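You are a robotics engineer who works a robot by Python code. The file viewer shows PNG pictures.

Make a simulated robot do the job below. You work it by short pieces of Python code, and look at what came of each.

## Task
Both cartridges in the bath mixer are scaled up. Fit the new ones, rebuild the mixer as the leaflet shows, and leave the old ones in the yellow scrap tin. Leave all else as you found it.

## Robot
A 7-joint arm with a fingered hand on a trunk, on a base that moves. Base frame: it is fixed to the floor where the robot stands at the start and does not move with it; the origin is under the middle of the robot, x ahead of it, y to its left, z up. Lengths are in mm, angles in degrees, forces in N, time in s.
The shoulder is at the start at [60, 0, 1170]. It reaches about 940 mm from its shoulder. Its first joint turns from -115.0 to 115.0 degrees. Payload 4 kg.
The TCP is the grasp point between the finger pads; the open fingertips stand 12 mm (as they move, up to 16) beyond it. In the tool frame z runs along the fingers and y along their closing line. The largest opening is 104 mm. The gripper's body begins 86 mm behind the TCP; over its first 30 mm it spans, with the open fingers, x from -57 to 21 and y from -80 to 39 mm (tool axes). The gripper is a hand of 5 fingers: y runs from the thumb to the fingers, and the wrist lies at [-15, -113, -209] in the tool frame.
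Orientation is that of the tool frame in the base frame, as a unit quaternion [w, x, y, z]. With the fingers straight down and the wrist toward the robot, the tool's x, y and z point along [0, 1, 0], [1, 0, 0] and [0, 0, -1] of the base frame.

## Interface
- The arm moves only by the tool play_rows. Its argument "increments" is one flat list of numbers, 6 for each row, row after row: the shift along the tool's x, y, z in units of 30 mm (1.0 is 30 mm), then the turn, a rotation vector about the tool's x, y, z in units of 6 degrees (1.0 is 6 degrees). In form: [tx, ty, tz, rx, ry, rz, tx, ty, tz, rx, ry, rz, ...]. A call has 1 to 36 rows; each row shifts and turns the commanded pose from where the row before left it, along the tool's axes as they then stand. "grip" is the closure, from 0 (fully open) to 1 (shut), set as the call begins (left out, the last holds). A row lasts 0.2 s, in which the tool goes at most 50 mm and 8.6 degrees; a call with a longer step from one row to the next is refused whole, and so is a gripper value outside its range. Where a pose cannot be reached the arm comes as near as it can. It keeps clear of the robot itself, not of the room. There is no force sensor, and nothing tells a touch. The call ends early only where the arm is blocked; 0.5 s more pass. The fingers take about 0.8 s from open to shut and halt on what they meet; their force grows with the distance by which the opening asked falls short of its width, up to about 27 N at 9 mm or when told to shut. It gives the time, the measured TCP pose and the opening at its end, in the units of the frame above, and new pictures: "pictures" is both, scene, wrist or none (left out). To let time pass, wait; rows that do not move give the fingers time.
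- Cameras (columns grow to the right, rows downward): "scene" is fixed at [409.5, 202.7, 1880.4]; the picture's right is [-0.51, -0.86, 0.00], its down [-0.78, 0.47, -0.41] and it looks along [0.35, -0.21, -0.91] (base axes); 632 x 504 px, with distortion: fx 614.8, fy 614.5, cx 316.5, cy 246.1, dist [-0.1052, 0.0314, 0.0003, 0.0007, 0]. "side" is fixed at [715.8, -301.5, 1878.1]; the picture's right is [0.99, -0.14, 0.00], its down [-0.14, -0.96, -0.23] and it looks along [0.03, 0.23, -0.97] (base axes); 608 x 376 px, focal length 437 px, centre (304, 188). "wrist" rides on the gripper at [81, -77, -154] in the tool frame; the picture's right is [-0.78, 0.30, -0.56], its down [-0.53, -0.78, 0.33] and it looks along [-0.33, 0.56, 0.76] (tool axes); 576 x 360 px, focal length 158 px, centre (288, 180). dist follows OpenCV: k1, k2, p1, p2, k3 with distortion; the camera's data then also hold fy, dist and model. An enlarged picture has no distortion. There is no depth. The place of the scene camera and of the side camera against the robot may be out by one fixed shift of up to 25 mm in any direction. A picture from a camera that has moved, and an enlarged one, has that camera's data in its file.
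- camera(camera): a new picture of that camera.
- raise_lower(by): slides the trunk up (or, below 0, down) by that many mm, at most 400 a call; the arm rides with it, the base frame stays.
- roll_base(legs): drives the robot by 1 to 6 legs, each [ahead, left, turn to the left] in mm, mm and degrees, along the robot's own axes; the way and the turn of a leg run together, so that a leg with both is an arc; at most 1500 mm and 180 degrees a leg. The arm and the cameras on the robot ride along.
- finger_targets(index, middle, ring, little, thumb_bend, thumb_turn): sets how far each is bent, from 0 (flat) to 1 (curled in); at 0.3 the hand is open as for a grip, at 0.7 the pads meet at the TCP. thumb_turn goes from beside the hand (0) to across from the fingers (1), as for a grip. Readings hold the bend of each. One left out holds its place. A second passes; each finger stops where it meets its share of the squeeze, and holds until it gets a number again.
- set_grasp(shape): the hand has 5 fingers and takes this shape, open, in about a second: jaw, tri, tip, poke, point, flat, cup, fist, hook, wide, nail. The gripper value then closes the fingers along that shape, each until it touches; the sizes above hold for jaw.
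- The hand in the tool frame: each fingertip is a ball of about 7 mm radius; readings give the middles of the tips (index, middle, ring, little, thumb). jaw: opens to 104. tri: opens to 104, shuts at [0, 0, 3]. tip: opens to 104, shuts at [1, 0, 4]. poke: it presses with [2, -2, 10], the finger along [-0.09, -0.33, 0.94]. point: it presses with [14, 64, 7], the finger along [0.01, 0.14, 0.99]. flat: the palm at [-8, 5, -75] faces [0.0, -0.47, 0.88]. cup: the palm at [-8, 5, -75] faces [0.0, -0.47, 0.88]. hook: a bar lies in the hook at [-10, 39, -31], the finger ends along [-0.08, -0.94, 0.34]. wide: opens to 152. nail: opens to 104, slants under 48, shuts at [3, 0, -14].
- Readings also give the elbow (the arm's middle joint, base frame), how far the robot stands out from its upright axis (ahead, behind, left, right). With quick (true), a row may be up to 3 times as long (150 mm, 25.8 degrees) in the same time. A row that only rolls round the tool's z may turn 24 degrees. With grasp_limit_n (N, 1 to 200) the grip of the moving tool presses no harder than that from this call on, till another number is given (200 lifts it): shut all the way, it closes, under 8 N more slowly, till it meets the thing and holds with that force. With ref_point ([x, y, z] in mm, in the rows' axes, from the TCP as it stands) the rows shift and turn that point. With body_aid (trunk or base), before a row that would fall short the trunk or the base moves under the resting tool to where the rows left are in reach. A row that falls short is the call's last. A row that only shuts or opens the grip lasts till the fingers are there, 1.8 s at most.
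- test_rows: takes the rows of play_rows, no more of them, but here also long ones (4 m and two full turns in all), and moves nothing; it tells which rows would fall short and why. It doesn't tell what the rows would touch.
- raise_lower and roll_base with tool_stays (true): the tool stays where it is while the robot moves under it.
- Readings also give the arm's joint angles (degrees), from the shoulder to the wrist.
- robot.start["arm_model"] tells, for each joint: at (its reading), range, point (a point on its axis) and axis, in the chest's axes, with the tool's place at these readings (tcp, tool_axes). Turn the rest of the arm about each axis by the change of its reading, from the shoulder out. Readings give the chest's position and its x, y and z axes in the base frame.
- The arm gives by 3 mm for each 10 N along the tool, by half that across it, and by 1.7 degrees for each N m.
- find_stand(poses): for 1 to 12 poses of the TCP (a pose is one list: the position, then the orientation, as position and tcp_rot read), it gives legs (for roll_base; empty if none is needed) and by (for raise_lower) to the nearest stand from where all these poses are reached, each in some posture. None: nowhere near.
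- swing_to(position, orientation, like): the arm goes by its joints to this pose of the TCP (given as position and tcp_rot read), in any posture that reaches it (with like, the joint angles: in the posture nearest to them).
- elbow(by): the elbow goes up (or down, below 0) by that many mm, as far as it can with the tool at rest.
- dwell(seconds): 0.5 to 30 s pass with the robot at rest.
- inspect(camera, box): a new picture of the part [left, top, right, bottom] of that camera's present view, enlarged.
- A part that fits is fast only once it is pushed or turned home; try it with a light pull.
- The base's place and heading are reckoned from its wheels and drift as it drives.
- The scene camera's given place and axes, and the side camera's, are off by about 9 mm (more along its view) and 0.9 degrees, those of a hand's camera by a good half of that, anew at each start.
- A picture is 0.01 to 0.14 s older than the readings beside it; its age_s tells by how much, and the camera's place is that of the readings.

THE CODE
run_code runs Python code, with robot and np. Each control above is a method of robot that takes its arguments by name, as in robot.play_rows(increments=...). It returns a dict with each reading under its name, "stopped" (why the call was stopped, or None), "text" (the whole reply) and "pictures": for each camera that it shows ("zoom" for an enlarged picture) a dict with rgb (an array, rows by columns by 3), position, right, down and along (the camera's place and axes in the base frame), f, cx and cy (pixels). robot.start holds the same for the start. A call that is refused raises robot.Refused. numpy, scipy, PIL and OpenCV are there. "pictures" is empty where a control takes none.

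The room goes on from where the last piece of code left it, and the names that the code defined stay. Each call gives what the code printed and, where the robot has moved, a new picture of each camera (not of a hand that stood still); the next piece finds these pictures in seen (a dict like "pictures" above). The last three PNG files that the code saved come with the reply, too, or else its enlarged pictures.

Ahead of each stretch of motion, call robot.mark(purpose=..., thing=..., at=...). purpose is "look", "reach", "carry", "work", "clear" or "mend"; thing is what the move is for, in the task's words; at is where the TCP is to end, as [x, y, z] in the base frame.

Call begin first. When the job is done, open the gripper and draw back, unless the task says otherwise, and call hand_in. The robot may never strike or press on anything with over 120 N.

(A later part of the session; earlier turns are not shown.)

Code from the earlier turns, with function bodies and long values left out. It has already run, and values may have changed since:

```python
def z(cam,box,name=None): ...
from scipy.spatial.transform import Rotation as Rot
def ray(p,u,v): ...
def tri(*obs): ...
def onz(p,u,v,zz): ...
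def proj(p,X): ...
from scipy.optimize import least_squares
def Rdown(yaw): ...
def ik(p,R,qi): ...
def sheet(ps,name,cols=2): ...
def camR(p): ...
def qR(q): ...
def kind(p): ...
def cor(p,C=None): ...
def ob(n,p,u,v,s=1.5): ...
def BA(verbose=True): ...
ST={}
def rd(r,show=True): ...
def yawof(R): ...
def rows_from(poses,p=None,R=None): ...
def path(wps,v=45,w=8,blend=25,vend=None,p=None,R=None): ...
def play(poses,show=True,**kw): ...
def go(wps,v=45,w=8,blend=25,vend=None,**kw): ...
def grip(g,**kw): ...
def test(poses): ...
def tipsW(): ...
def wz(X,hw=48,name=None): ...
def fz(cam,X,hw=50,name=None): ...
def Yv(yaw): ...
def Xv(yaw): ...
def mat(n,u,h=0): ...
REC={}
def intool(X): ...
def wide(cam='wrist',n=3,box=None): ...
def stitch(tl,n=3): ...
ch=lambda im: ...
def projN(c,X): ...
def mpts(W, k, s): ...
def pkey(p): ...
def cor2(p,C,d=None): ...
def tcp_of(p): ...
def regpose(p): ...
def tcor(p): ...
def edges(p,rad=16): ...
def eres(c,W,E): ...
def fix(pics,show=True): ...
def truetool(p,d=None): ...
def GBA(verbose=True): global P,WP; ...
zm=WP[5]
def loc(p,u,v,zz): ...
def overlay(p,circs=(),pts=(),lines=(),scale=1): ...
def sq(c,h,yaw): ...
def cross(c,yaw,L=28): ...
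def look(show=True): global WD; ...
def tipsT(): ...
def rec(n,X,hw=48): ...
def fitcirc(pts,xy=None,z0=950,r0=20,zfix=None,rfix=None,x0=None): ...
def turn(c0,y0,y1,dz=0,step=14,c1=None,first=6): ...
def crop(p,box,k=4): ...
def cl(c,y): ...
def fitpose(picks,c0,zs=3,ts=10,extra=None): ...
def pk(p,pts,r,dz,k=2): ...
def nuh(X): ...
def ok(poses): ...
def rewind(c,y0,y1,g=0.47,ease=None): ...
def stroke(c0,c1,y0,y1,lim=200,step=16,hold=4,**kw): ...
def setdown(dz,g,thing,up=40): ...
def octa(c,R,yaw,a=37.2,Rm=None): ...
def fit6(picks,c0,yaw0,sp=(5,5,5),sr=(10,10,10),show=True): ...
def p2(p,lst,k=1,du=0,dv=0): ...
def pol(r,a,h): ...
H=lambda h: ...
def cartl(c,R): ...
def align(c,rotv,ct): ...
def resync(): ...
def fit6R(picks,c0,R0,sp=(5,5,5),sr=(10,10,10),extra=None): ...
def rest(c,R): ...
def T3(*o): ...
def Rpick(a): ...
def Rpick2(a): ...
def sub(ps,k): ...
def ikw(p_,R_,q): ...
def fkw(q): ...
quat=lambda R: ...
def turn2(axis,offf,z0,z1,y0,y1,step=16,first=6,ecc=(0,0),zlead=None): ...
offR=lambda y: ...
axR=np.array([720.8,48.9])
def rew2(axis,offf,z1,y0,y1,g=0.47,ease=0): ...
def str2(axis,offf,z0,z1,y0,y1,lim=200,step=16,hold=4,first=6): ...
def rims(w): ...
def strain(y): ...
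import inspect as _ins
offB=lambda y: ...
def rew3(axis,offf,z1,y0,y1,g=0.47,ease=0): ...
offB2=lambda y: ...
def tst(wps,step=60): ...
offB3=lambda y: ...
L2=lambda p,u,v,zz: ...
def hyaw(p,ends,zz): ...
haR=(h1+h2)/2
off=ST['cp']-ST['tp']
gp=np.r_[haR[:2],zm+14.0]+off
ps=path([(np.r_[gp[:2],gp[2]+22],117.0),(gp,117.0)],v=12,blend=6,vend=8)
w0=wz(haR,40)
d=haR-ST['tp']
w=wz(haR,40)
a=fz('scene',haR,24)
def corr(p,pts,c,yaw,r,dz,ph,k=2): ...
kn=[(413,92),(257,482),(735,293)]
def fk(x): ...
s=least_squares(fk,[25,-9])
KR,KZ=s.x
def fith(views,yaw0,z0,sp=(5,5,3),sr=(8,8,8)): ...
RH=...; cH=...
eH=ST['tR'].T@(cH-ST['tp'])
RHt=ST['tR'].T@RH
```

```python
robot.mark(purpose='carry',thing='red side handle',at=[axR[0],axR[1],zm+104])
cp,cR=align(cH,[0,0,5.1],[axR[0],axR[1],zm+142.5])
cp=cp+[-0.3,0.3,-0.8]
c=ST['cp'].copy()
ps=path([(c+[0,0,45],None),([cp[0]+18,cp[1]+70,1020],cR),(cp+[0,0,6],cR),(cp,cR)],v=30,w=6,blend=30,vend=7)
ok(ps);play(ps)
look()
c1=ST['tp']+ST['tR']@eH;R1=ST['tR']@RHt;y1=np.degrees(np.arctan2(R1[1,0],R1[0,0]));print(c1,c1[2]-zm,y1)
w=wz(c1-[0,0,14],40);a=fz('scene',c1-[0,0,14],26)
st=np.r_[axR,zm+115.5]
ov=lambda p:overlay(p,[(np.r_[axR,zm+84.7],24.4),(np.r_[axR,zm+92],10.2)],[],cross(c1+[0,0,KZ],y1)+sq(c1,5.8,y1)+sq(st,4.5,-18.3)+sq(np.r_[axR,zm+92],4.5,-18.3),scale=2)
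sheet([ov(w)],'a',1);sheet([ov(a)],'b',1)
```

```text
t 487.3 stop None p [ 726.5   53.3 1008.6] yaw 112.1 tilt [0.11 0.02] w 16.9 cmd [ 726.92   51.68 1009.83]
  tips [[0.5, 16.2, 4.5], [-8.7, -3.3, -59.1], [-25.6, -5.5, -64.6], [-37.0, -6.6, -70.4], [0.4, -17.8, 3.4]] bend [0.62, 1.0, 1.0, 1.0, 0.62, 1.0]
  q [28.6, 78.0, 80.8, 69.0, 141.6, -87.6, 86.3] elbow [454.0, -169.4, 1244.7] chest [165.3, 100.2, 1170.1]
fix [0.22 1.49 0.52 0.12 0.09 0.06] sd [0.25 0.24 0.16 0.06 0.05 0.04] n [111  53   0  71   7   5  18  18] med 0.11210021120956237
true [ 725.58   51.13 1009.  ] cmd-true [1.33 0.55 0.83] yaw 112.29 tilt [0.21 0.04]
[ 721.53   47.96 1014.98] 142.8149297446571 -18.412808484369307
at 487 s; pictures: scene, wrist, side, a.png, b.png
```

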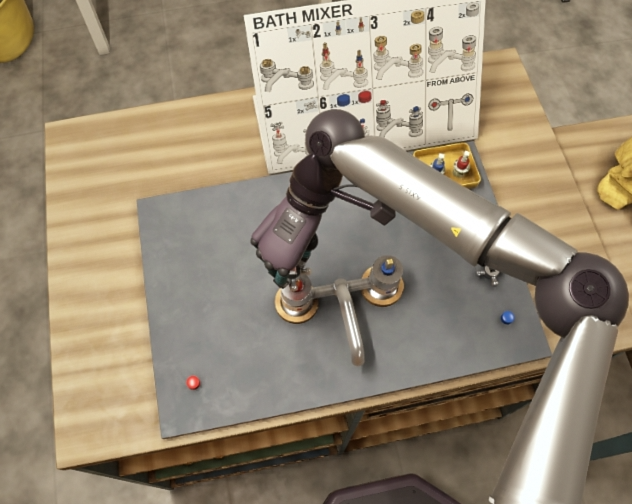

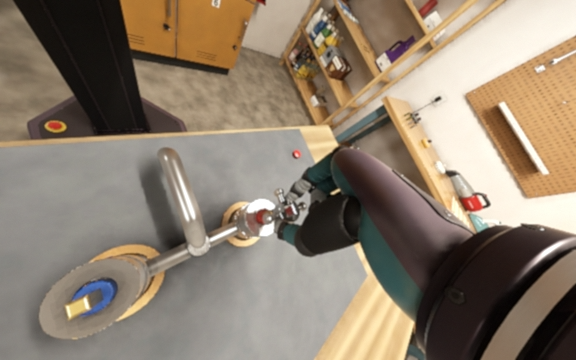

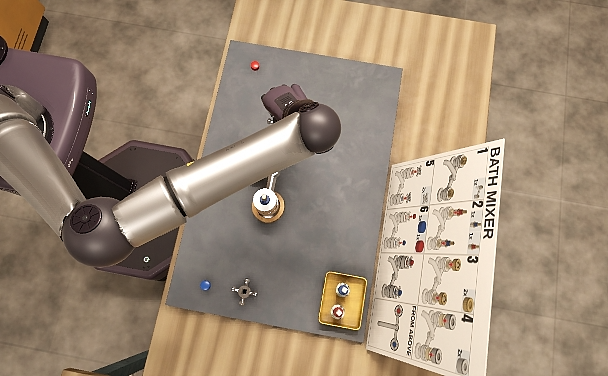

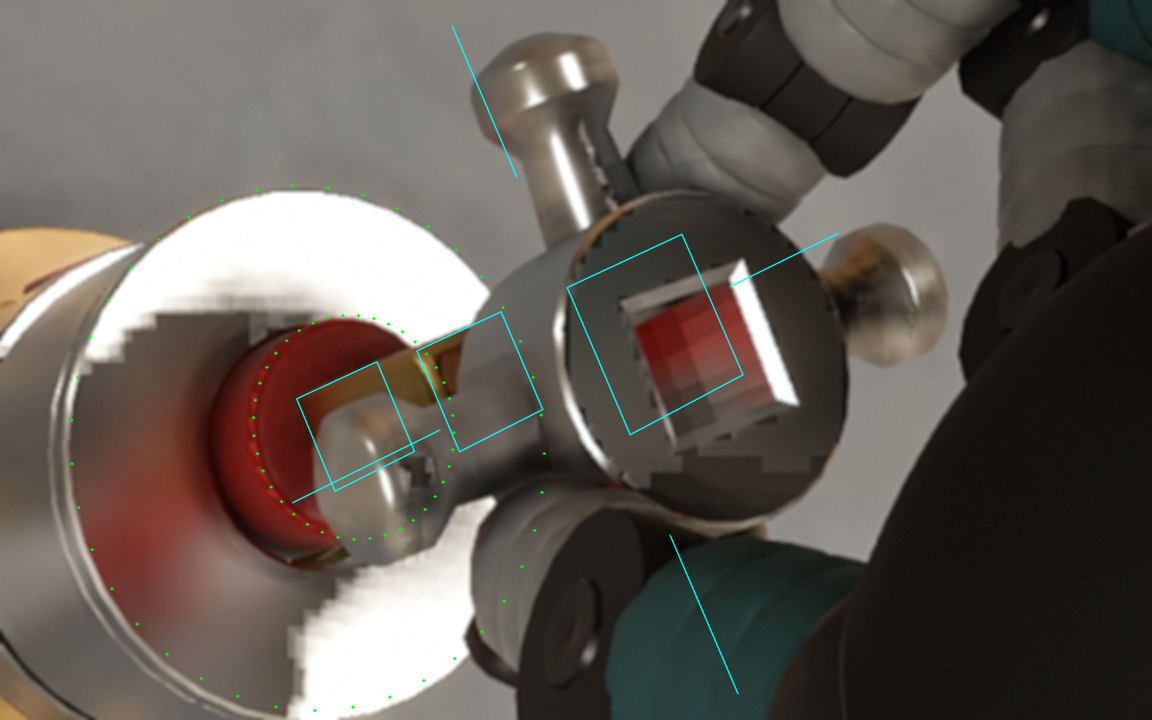

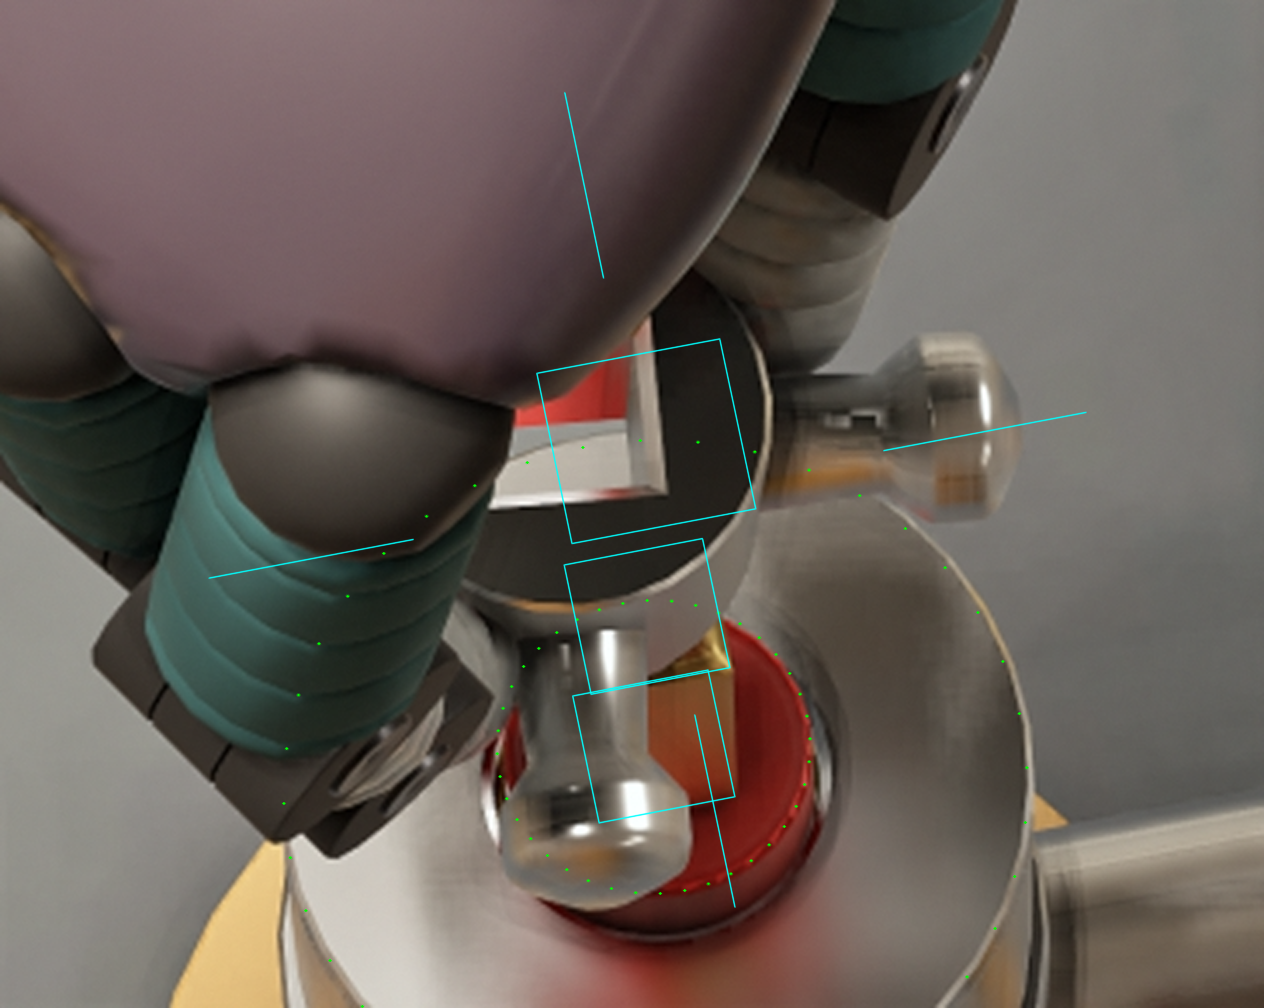

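```python
cH,RH=fith([(w,[(617,299),(745,260),(800,405),(674,452)],[(545,98),(885,294),(383,482)]),(a,[(668,493)],[(945,427),(597,832)])],-18.3,c1[2])
eH=ST['tR'].T@(cH-ST['tp']);RHt=ST['tR'].T@RH
def hov(p,c,R,ax):
    P=lambda m:c+R@np.array(m,float)
    cs=[P([5.8*i,5.8*j,0]) for i,j in((1,1),(1,-1),(-1,-1),(-1,1))]
    L=[(cs[i],cs[(i+1)%4]) for i in range(4)]+[(P([13*i,13*j,KZ]),P([KR*i,KR*j,KZ])) for i,j in((1,0),(0,1),(-1,0),(0,-1))]
    return overlay(p,[(c,12.7,R),(c-R[:,2]*19,12.7,R),(np.r_[ax,zm+92],10.2)],[],L+sq(np.r_[ax,zm+115.5],4.5,-18.3),scale=2)
sheet([hov(w,cH,RH,axR)],'a',1);sheet([hov(a,cH,RH,axR)],'b',1)
```

```text
centre [ 725.89   50.92 1014.23] h 142.1 in tool [-0.21 -0.29 -5.23] rot [ 2.72 -5.6  -5.66] sd [0.09 0.09 0.16 0.44 0.56 0.23] 
  res [ 0.6  1.6 -2.6  0.1 -2.  -1.9  0.4 -1.3  0.4  0.7 -1.2 -0.3  2.1 -1.8
  1.6 -0.1 -1.7  1.1 -0.5 -4.2]
at 487 s; pictures: a.png, b.png
```

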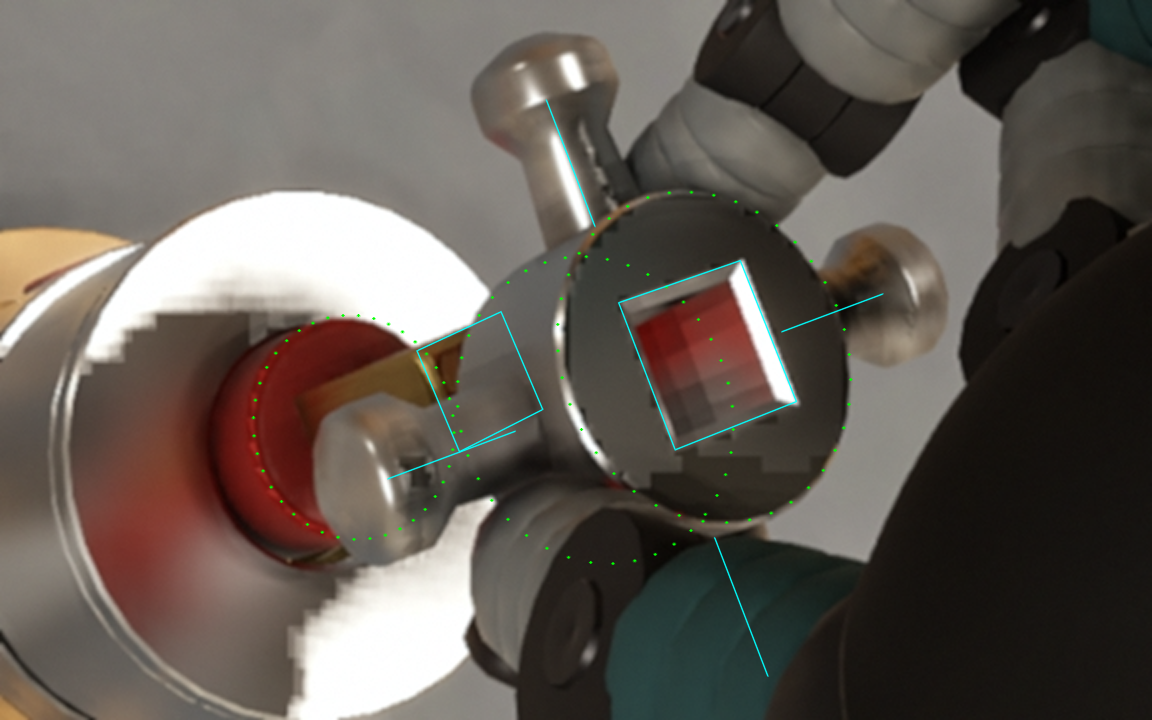

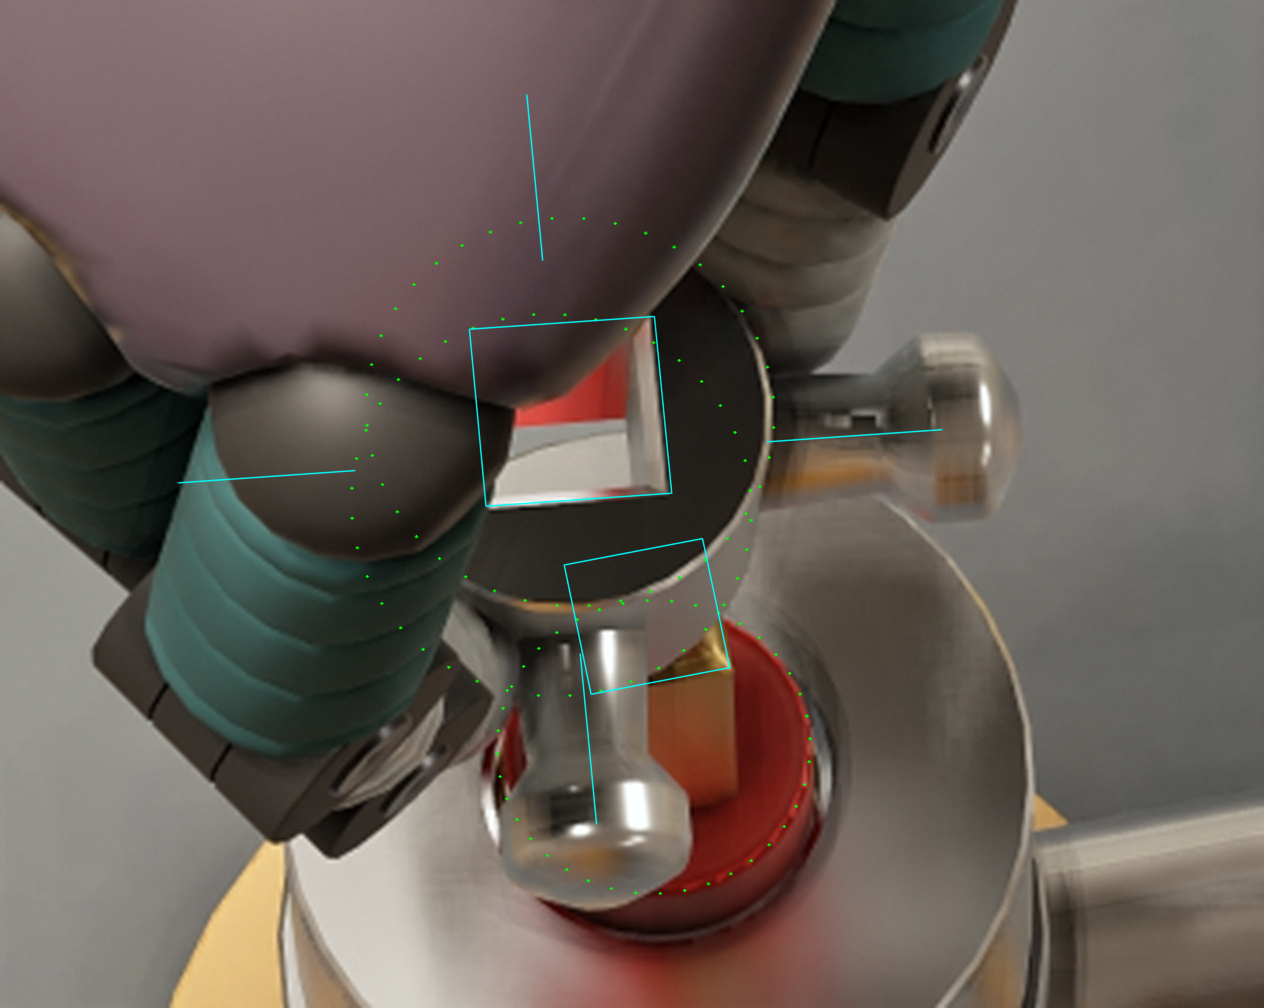

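```python
def rv(R,yaw0): return np.degrees(Rot.from_matrix(R@Rot.from_euler('z',-yaw0,degrees=True).as_matrix()).as_rotvec())
axR2=axR+[-0.1,-0.15]
cp,cR=align(cH,rv(RH,-18.3),[axR2[0],axR2[1],zm+137.2])
ps=path([(cp,cR)],v=5,w=3.2,vend=4)+[(cp,cR)];ok(ps);play(ps)
look()
c1=ST['tp']+ST['tR']@eH;R1=ST['tR']@RHt;print(c1,c1[2]-zm,rv(R1,-18.3))
w=wz(c1-[0,0,14],40);a=fz('scene',c1-[0,0,14],26)
sheet([hov(w,c1,R1,axR)],'a',1);sheet([hov(a,c1,R1,axR)],'b',1)
```

```text
t 488.4 stop None p [ 721.    48.7 1003.9] yaw 117.7 tilt [-2.82  5.68] w 16.8 cmd [ 721.22   49.21 1005.02]
  tips [[0.5, 16.2, 4.5], [-8.7, -3.3, -59.1], [-25.6, -5.5, -64.6], [-37.0, -6.6, -70.4], [0.4, -17.8, 3.4]] bend [0.62, 1.0, 1.0, 1.0, 0.62, 1.0]
  q [23.7, 78.4, 78.5, 63.2, 141.5, -96.1, 84.1] elbow [474.9, -148.7, 1240.8] chest [165.5, 100.3, 1170.1]
fix [ 0.38 -0.41  1.12  0.14  0.16 -0.06] sd [0.3  0.29 0.19 0.07 0.06 0.05] n [122  38   0  22   9   5  17  17] med 0.09353468648947172
true [ 719.31   48.22 1004.54] cmd-true [1.91 0.99 0.47] yaw 117.91 tilt [-2.71  5.71]
[ 720.14   48.3  1009.72] 137.55117618047996 [ 0.08  0.19 -0.04]
at 488 s; pictures: scene, wrist, side, a.png, b.png
```

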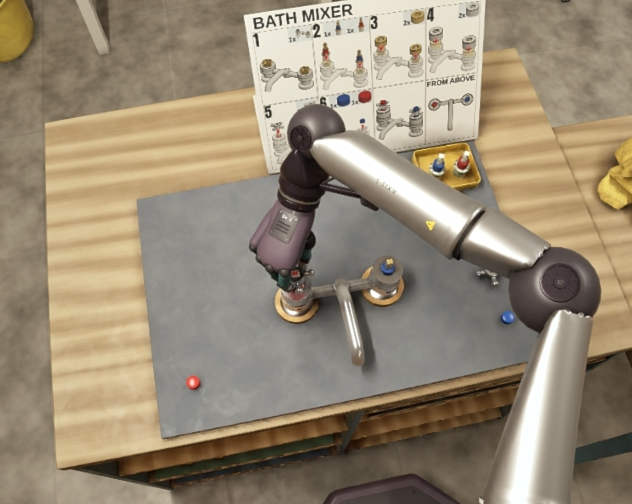

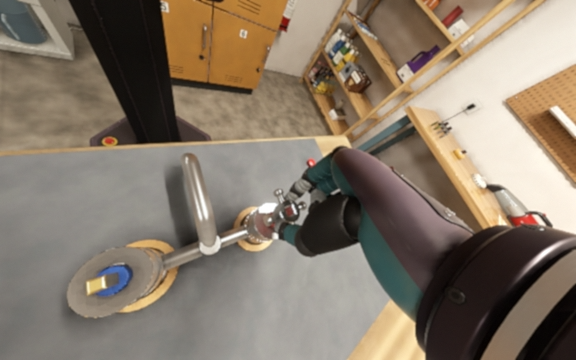

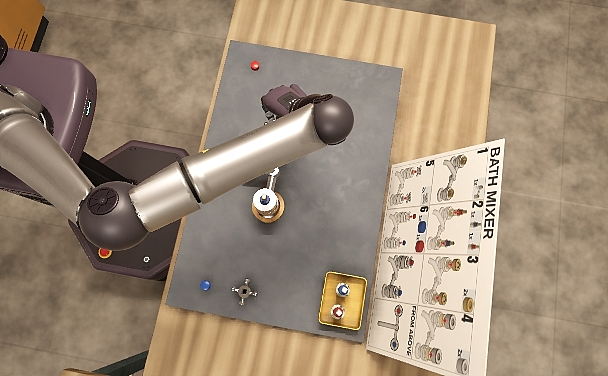

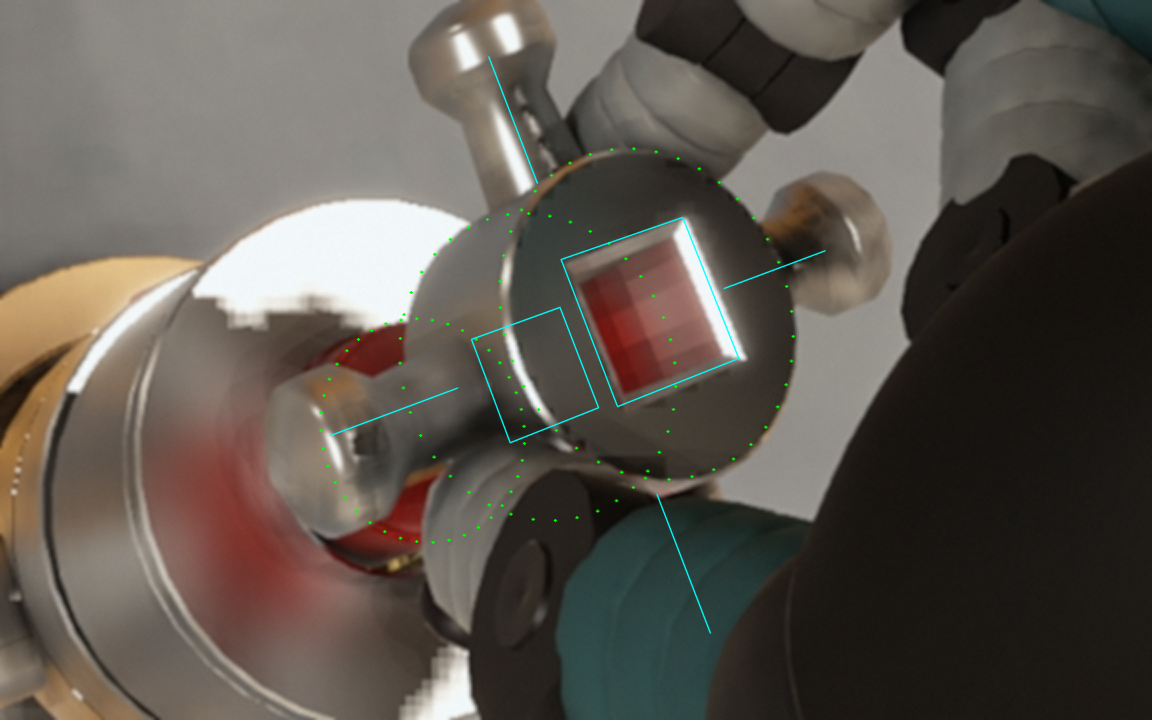

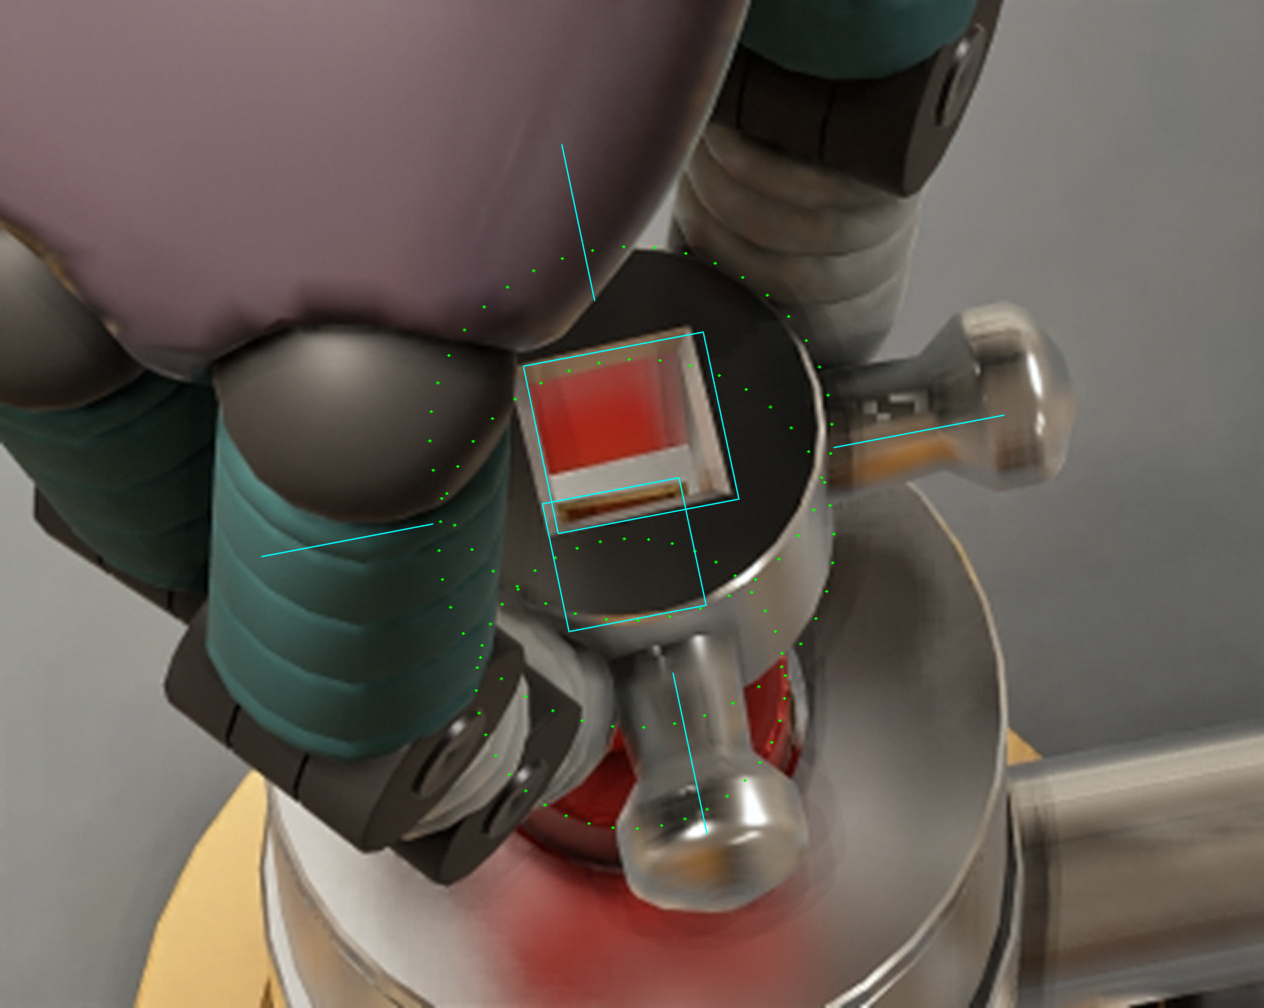

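```python
c=ST['cp']+[0.1,0.1,0]
ps=[(c-[0,0,d],ST['cR']) for d in (3,6,9.5,13)];ok(ps);play(ps)
look()
c1=ST['tp']+ST['tR']@eH;R1=ST['tR']@RHt;print(c1,c1[2]-zm,rv(R1,-18.3))
w=wz(c1-[0,0,8],40);a=fz('scene',c1-[0,0,8],26)
sheet([hov(w,c1,R1,axR)],'a',1);sheet([hov(a,c1,R1,axR)],'b',1)
```

```text
t 489.6 stop None p [721.1  50.6 990.9] yaw 117.7 tilt [-2.85  5.8 ] w 16.8 cmd [721.32  49.31 992.02]
  tips [[1.4, 16.1, 4.0], [-8.7, -3.3, -59.1], [-25.6, -5.5, -64.6], [-37.0, -6.6, -70.4], [0.4, -17.8, 3.4]] bend [0.62, 1.0, 1.0, 1.0, 0.62, 1.0]
  q [23.4, 79.4, 77.8, 63.2, 140.8, -95.2, 83.7] elbow [475.8, -146.6, 1237.1] chest [165.3, 100.0, 1170.1]
fix [ 0.3  -1.2   0.95  0.09  0.09  0.06] sd [0.3  0.25 0.21 0.07 0.06 0.05] n [121  33   0  23   4   5  17  17] med 0.10479270192339582
true [719.96  48.55 991.72] cmd-true [1.35 0.75 0.29] yaw 117.92 tilt [-2.81  5.84]
[720.81  48.65 996.89] 124.72797611018075 [-0.02  0.32 -0.03]
at 490 s; pictures: scene, wrist, side, a.png, b.png
```

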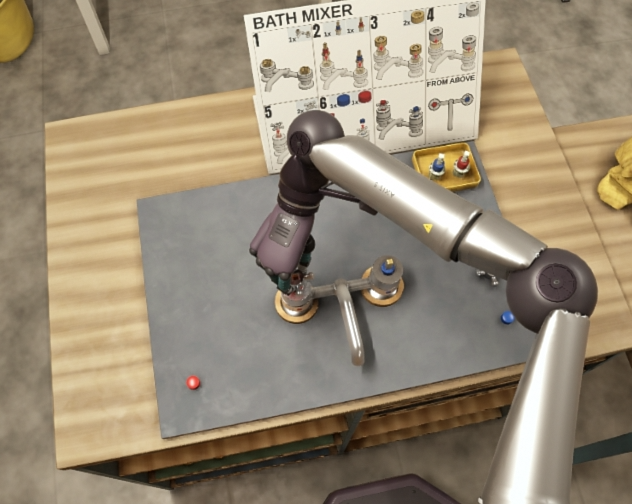

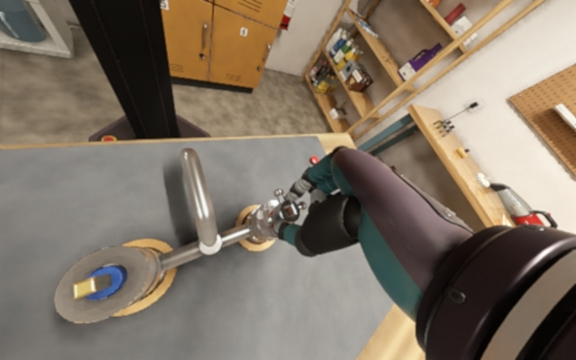

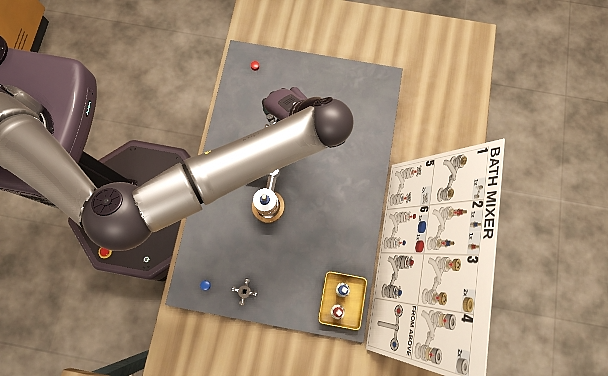

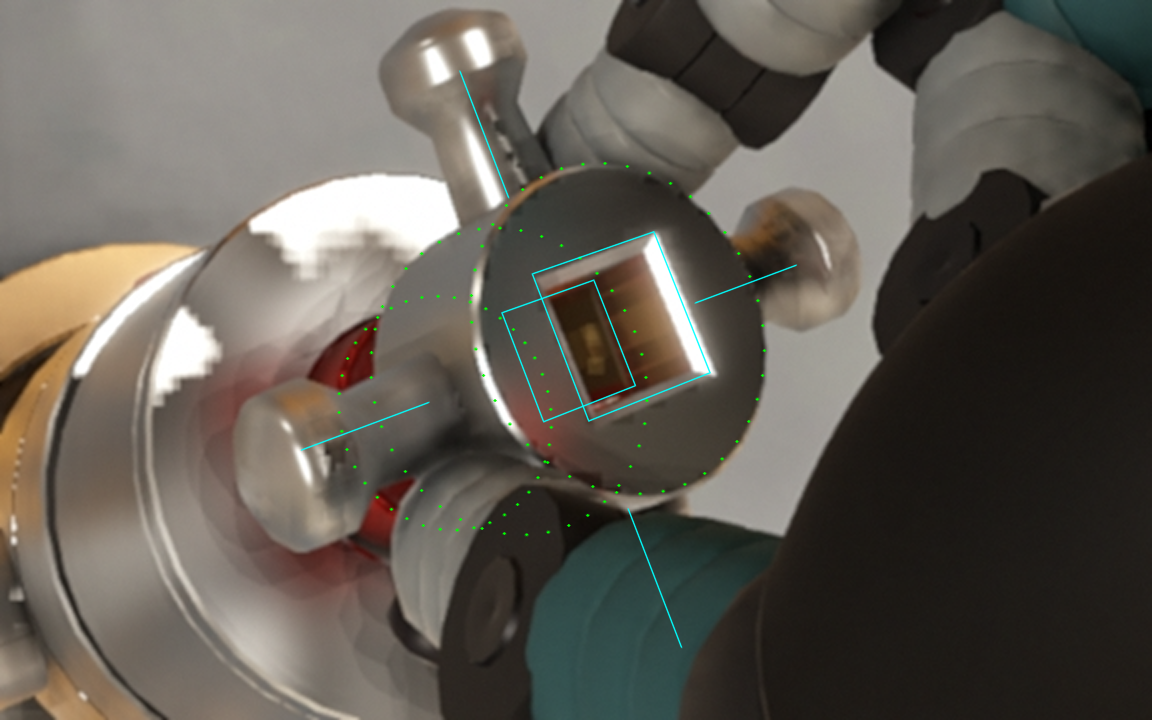

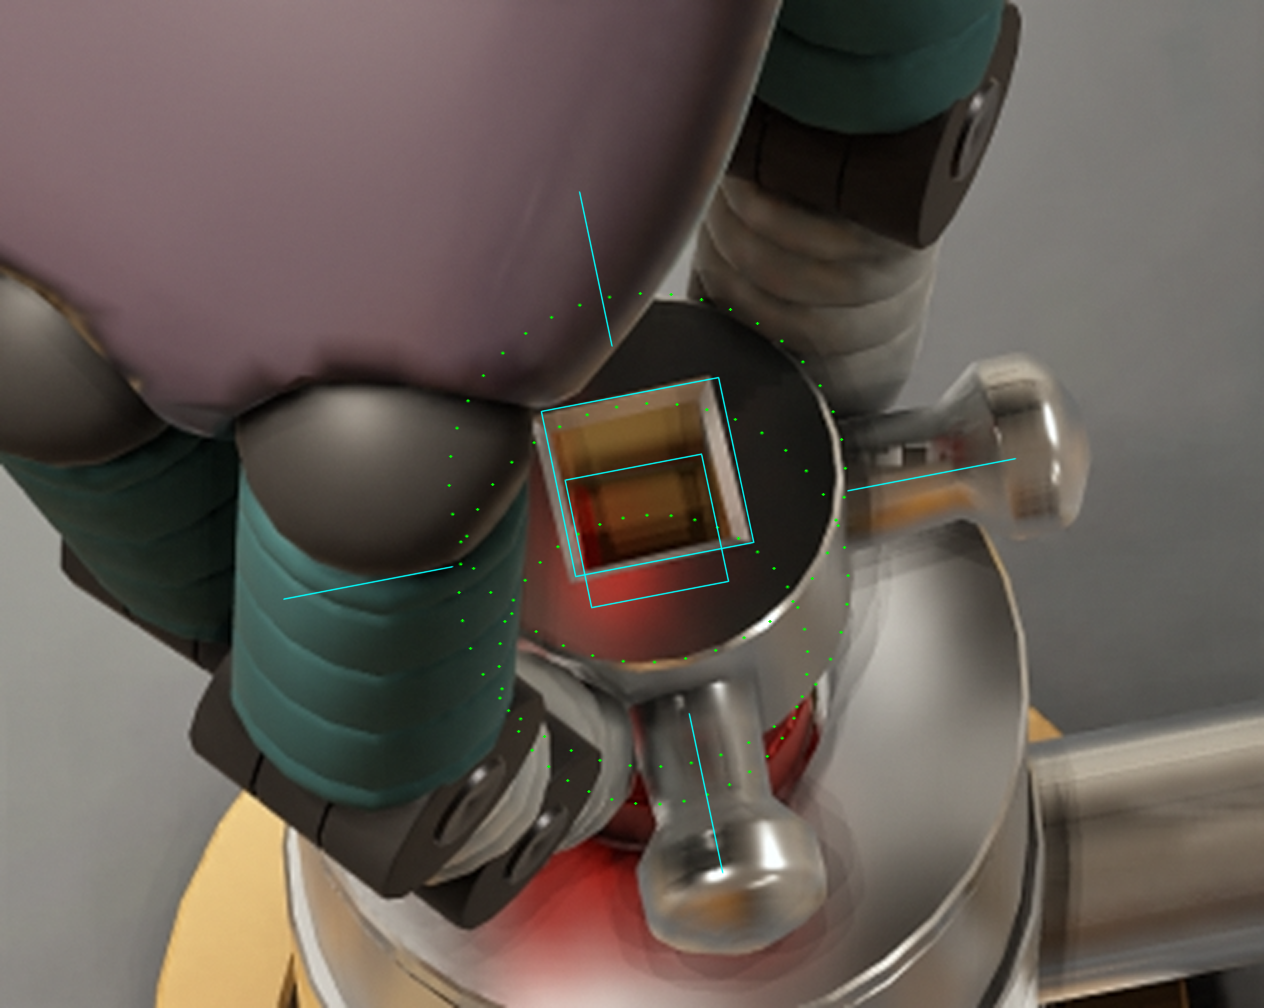

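```python
robot.mark(purpose='work',thing='red side handle',at=[720,48.6,977])
c=ST['cp'].copy()
ps=[(c-[0,0,d],ST['cR']) for d in (4,8.5,12.5,15.5,17.5,17.5)];ok(ps);play(ps)
look()
c1=ST['tp']+ST['tR']@eH;R1=ST['tR']@RHt;print(c1,c1[2]-zm,rv(R1,-18.3))
w=wz(c1-[0,0,6],40);a=fz('scene',c1-[0,0,6],26)
sheet([hov(w,c1,R1,axR)],'a',1);sheet([hov(a,c1,R1,axR)],'b',1)
sheet([REC['hanR']['w'],w],'c',2)
```

```text
t 490.9 stop None p [721.1  50.6 977.2] yaw 117.7 tilt [-2.73  5.82] w 16.9 cmd [721.32  49.31 974.52]
  tips [[0.0, 16.3, 4.1], [-8.7, -3.3, -59.1], [-25.6, -5.5, -64.6], [-37.0, -6.6, -70.4], [0.4, -17.8, 3.4]] bend [0.62, 1.0, 1.0, 1.0, 0.62, 1.0]
  q [23.4, 80.6, 77.0, 63.3, 140.2, -94.1, 82.9] elbow [474.6, -146.6, 1226.3] chest [165.1, 100.3, 1170.2]
fix [ 0.61 -0.2   0.63  0.08  0.14  0.07] sd [0.26 0.25 0.19 0.07 0.06 0.05] n [117  29   0  26   7   5  17  17] med 0.10533750222756431
true [719.46  48.38 976.94] cmd-true [ 1.86  0.93 -2.42] yaw 117.97 tilt [-2.71  5.75]
[720.3   48.46 982.11] 109.94722402592402 [0.08 0.23 0.02]
at 491 s; pictures: scene, wrist, side, a.png, b.png, c.png
```

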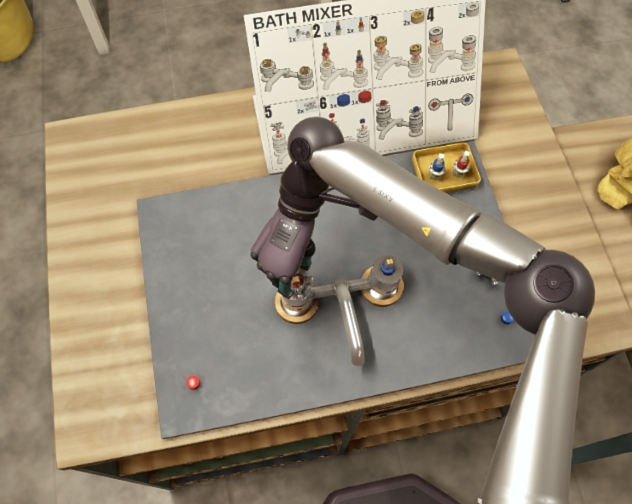

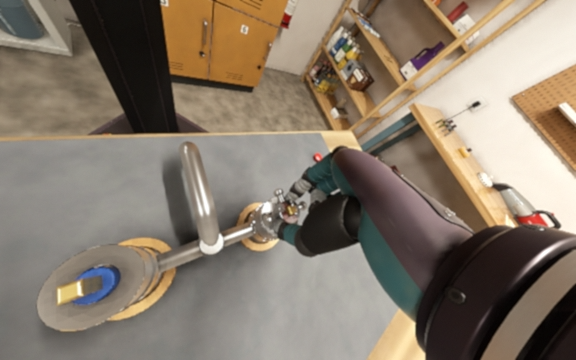

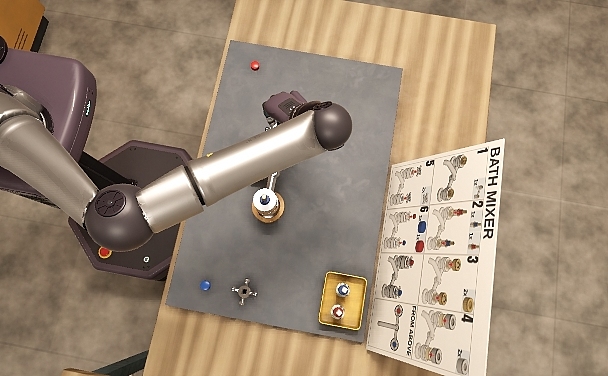

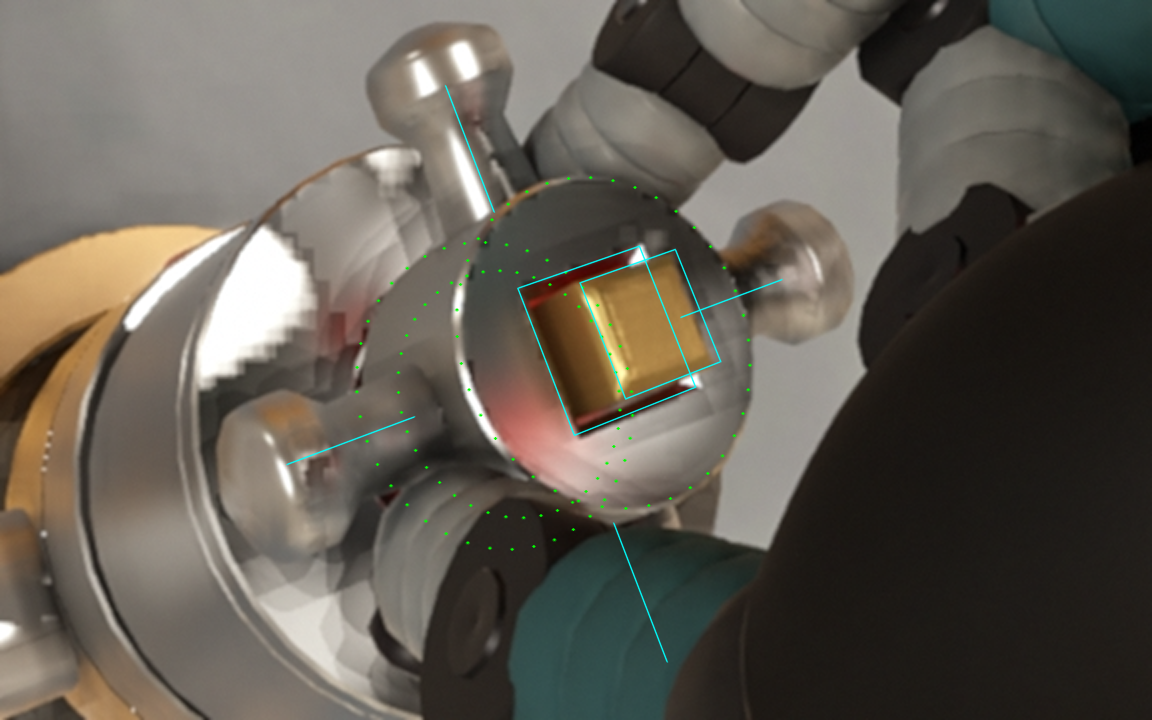

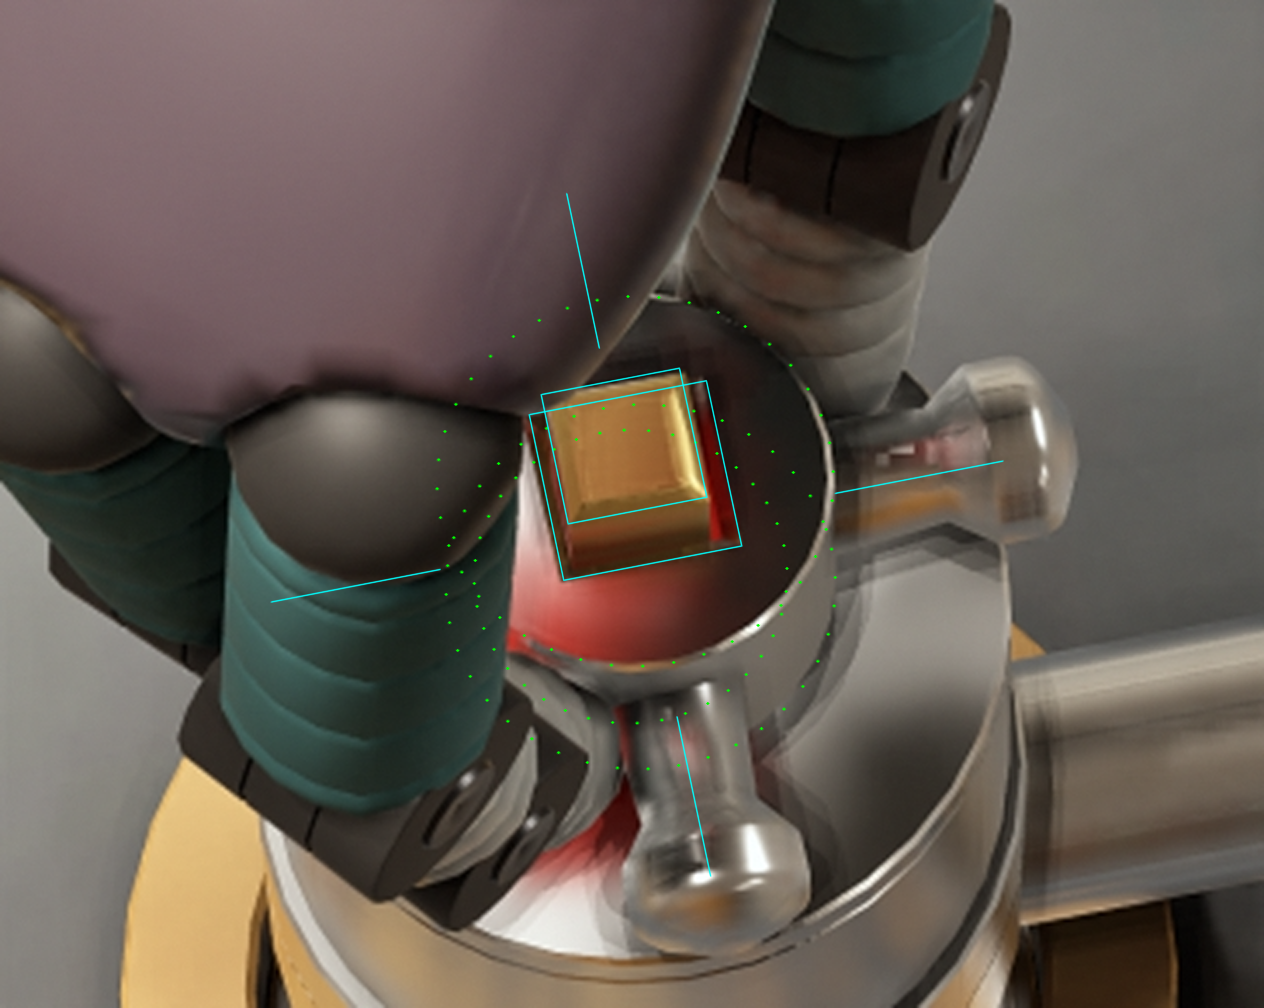

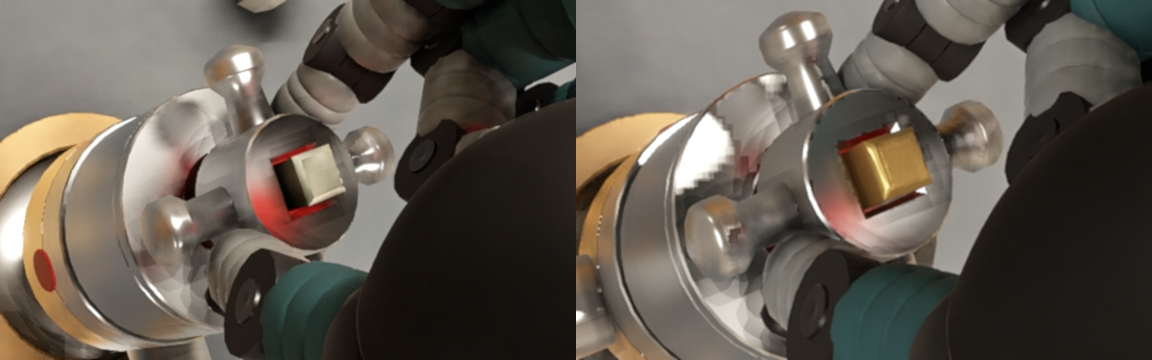

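```python
c=ST['cp'].copy()
play([(c-[0,0,2.2],ST['cR'])]*3)
look()
c1=ST['tp']+ST['tR']@eH;R1=ST['tR']@RHt;print(c1,c1[2]-zm,rv(R1,-18.3))
w=wz(c1-[0,0,6],40)
sheet([hov(w,c1,R1,axR)],'c',1)
haB=np.array([599.,-276,zm+19.3])
b=fz('side',haB,22)
sheet([overlay(b,[(haB,13)],[haB],cross(haB+[0,0,KZ],-18.4)+sq(haB,5.8,-18.4),scale=2)],'b',1)
```

```text
t 491.6 stop None p [718.7  50.3 976. ] yaw 117.7 tilt [-2.82  5.68] w 17.3 cmd [721.32  49.31 972.32]
  tips [[0.9, 16.1, 4.8], [-8.7, -3.3, -59.1], [-25.6, -5.5, -64.6], [-37.0, -6.6, -70.4], [0.4, -17.8, 3.4]] bend [0.62, 1.0, 1.0, 1.0, 0.62, 1.0]
  q [23.4, 80.7, 77.0, 63.3, 140.1, -94.1, 82.8] elbow [477.5, -149.9, 1225.1] chest [164.4, 99.4, 1171.0]
fix [ 1.12 -0.33 -0.29  0.08  0.1  -0.01] sd [0.26 0.24 0.19 0.07 0.06 0.05] n [117  29   0  27   6   5  17  17] med 0.1055523213369867
true [719.48  48.43 976.41] cmd-true [ 1.83  0.88 -4.1 ] yaw 117.97 tilt [-2.66  5.69]
[720.32  48.51 981.59] 109.42234577522322 [0.14 0.18 0.02]
at 492 s; pictures: scene, wrist, side, c.png, b.png
```

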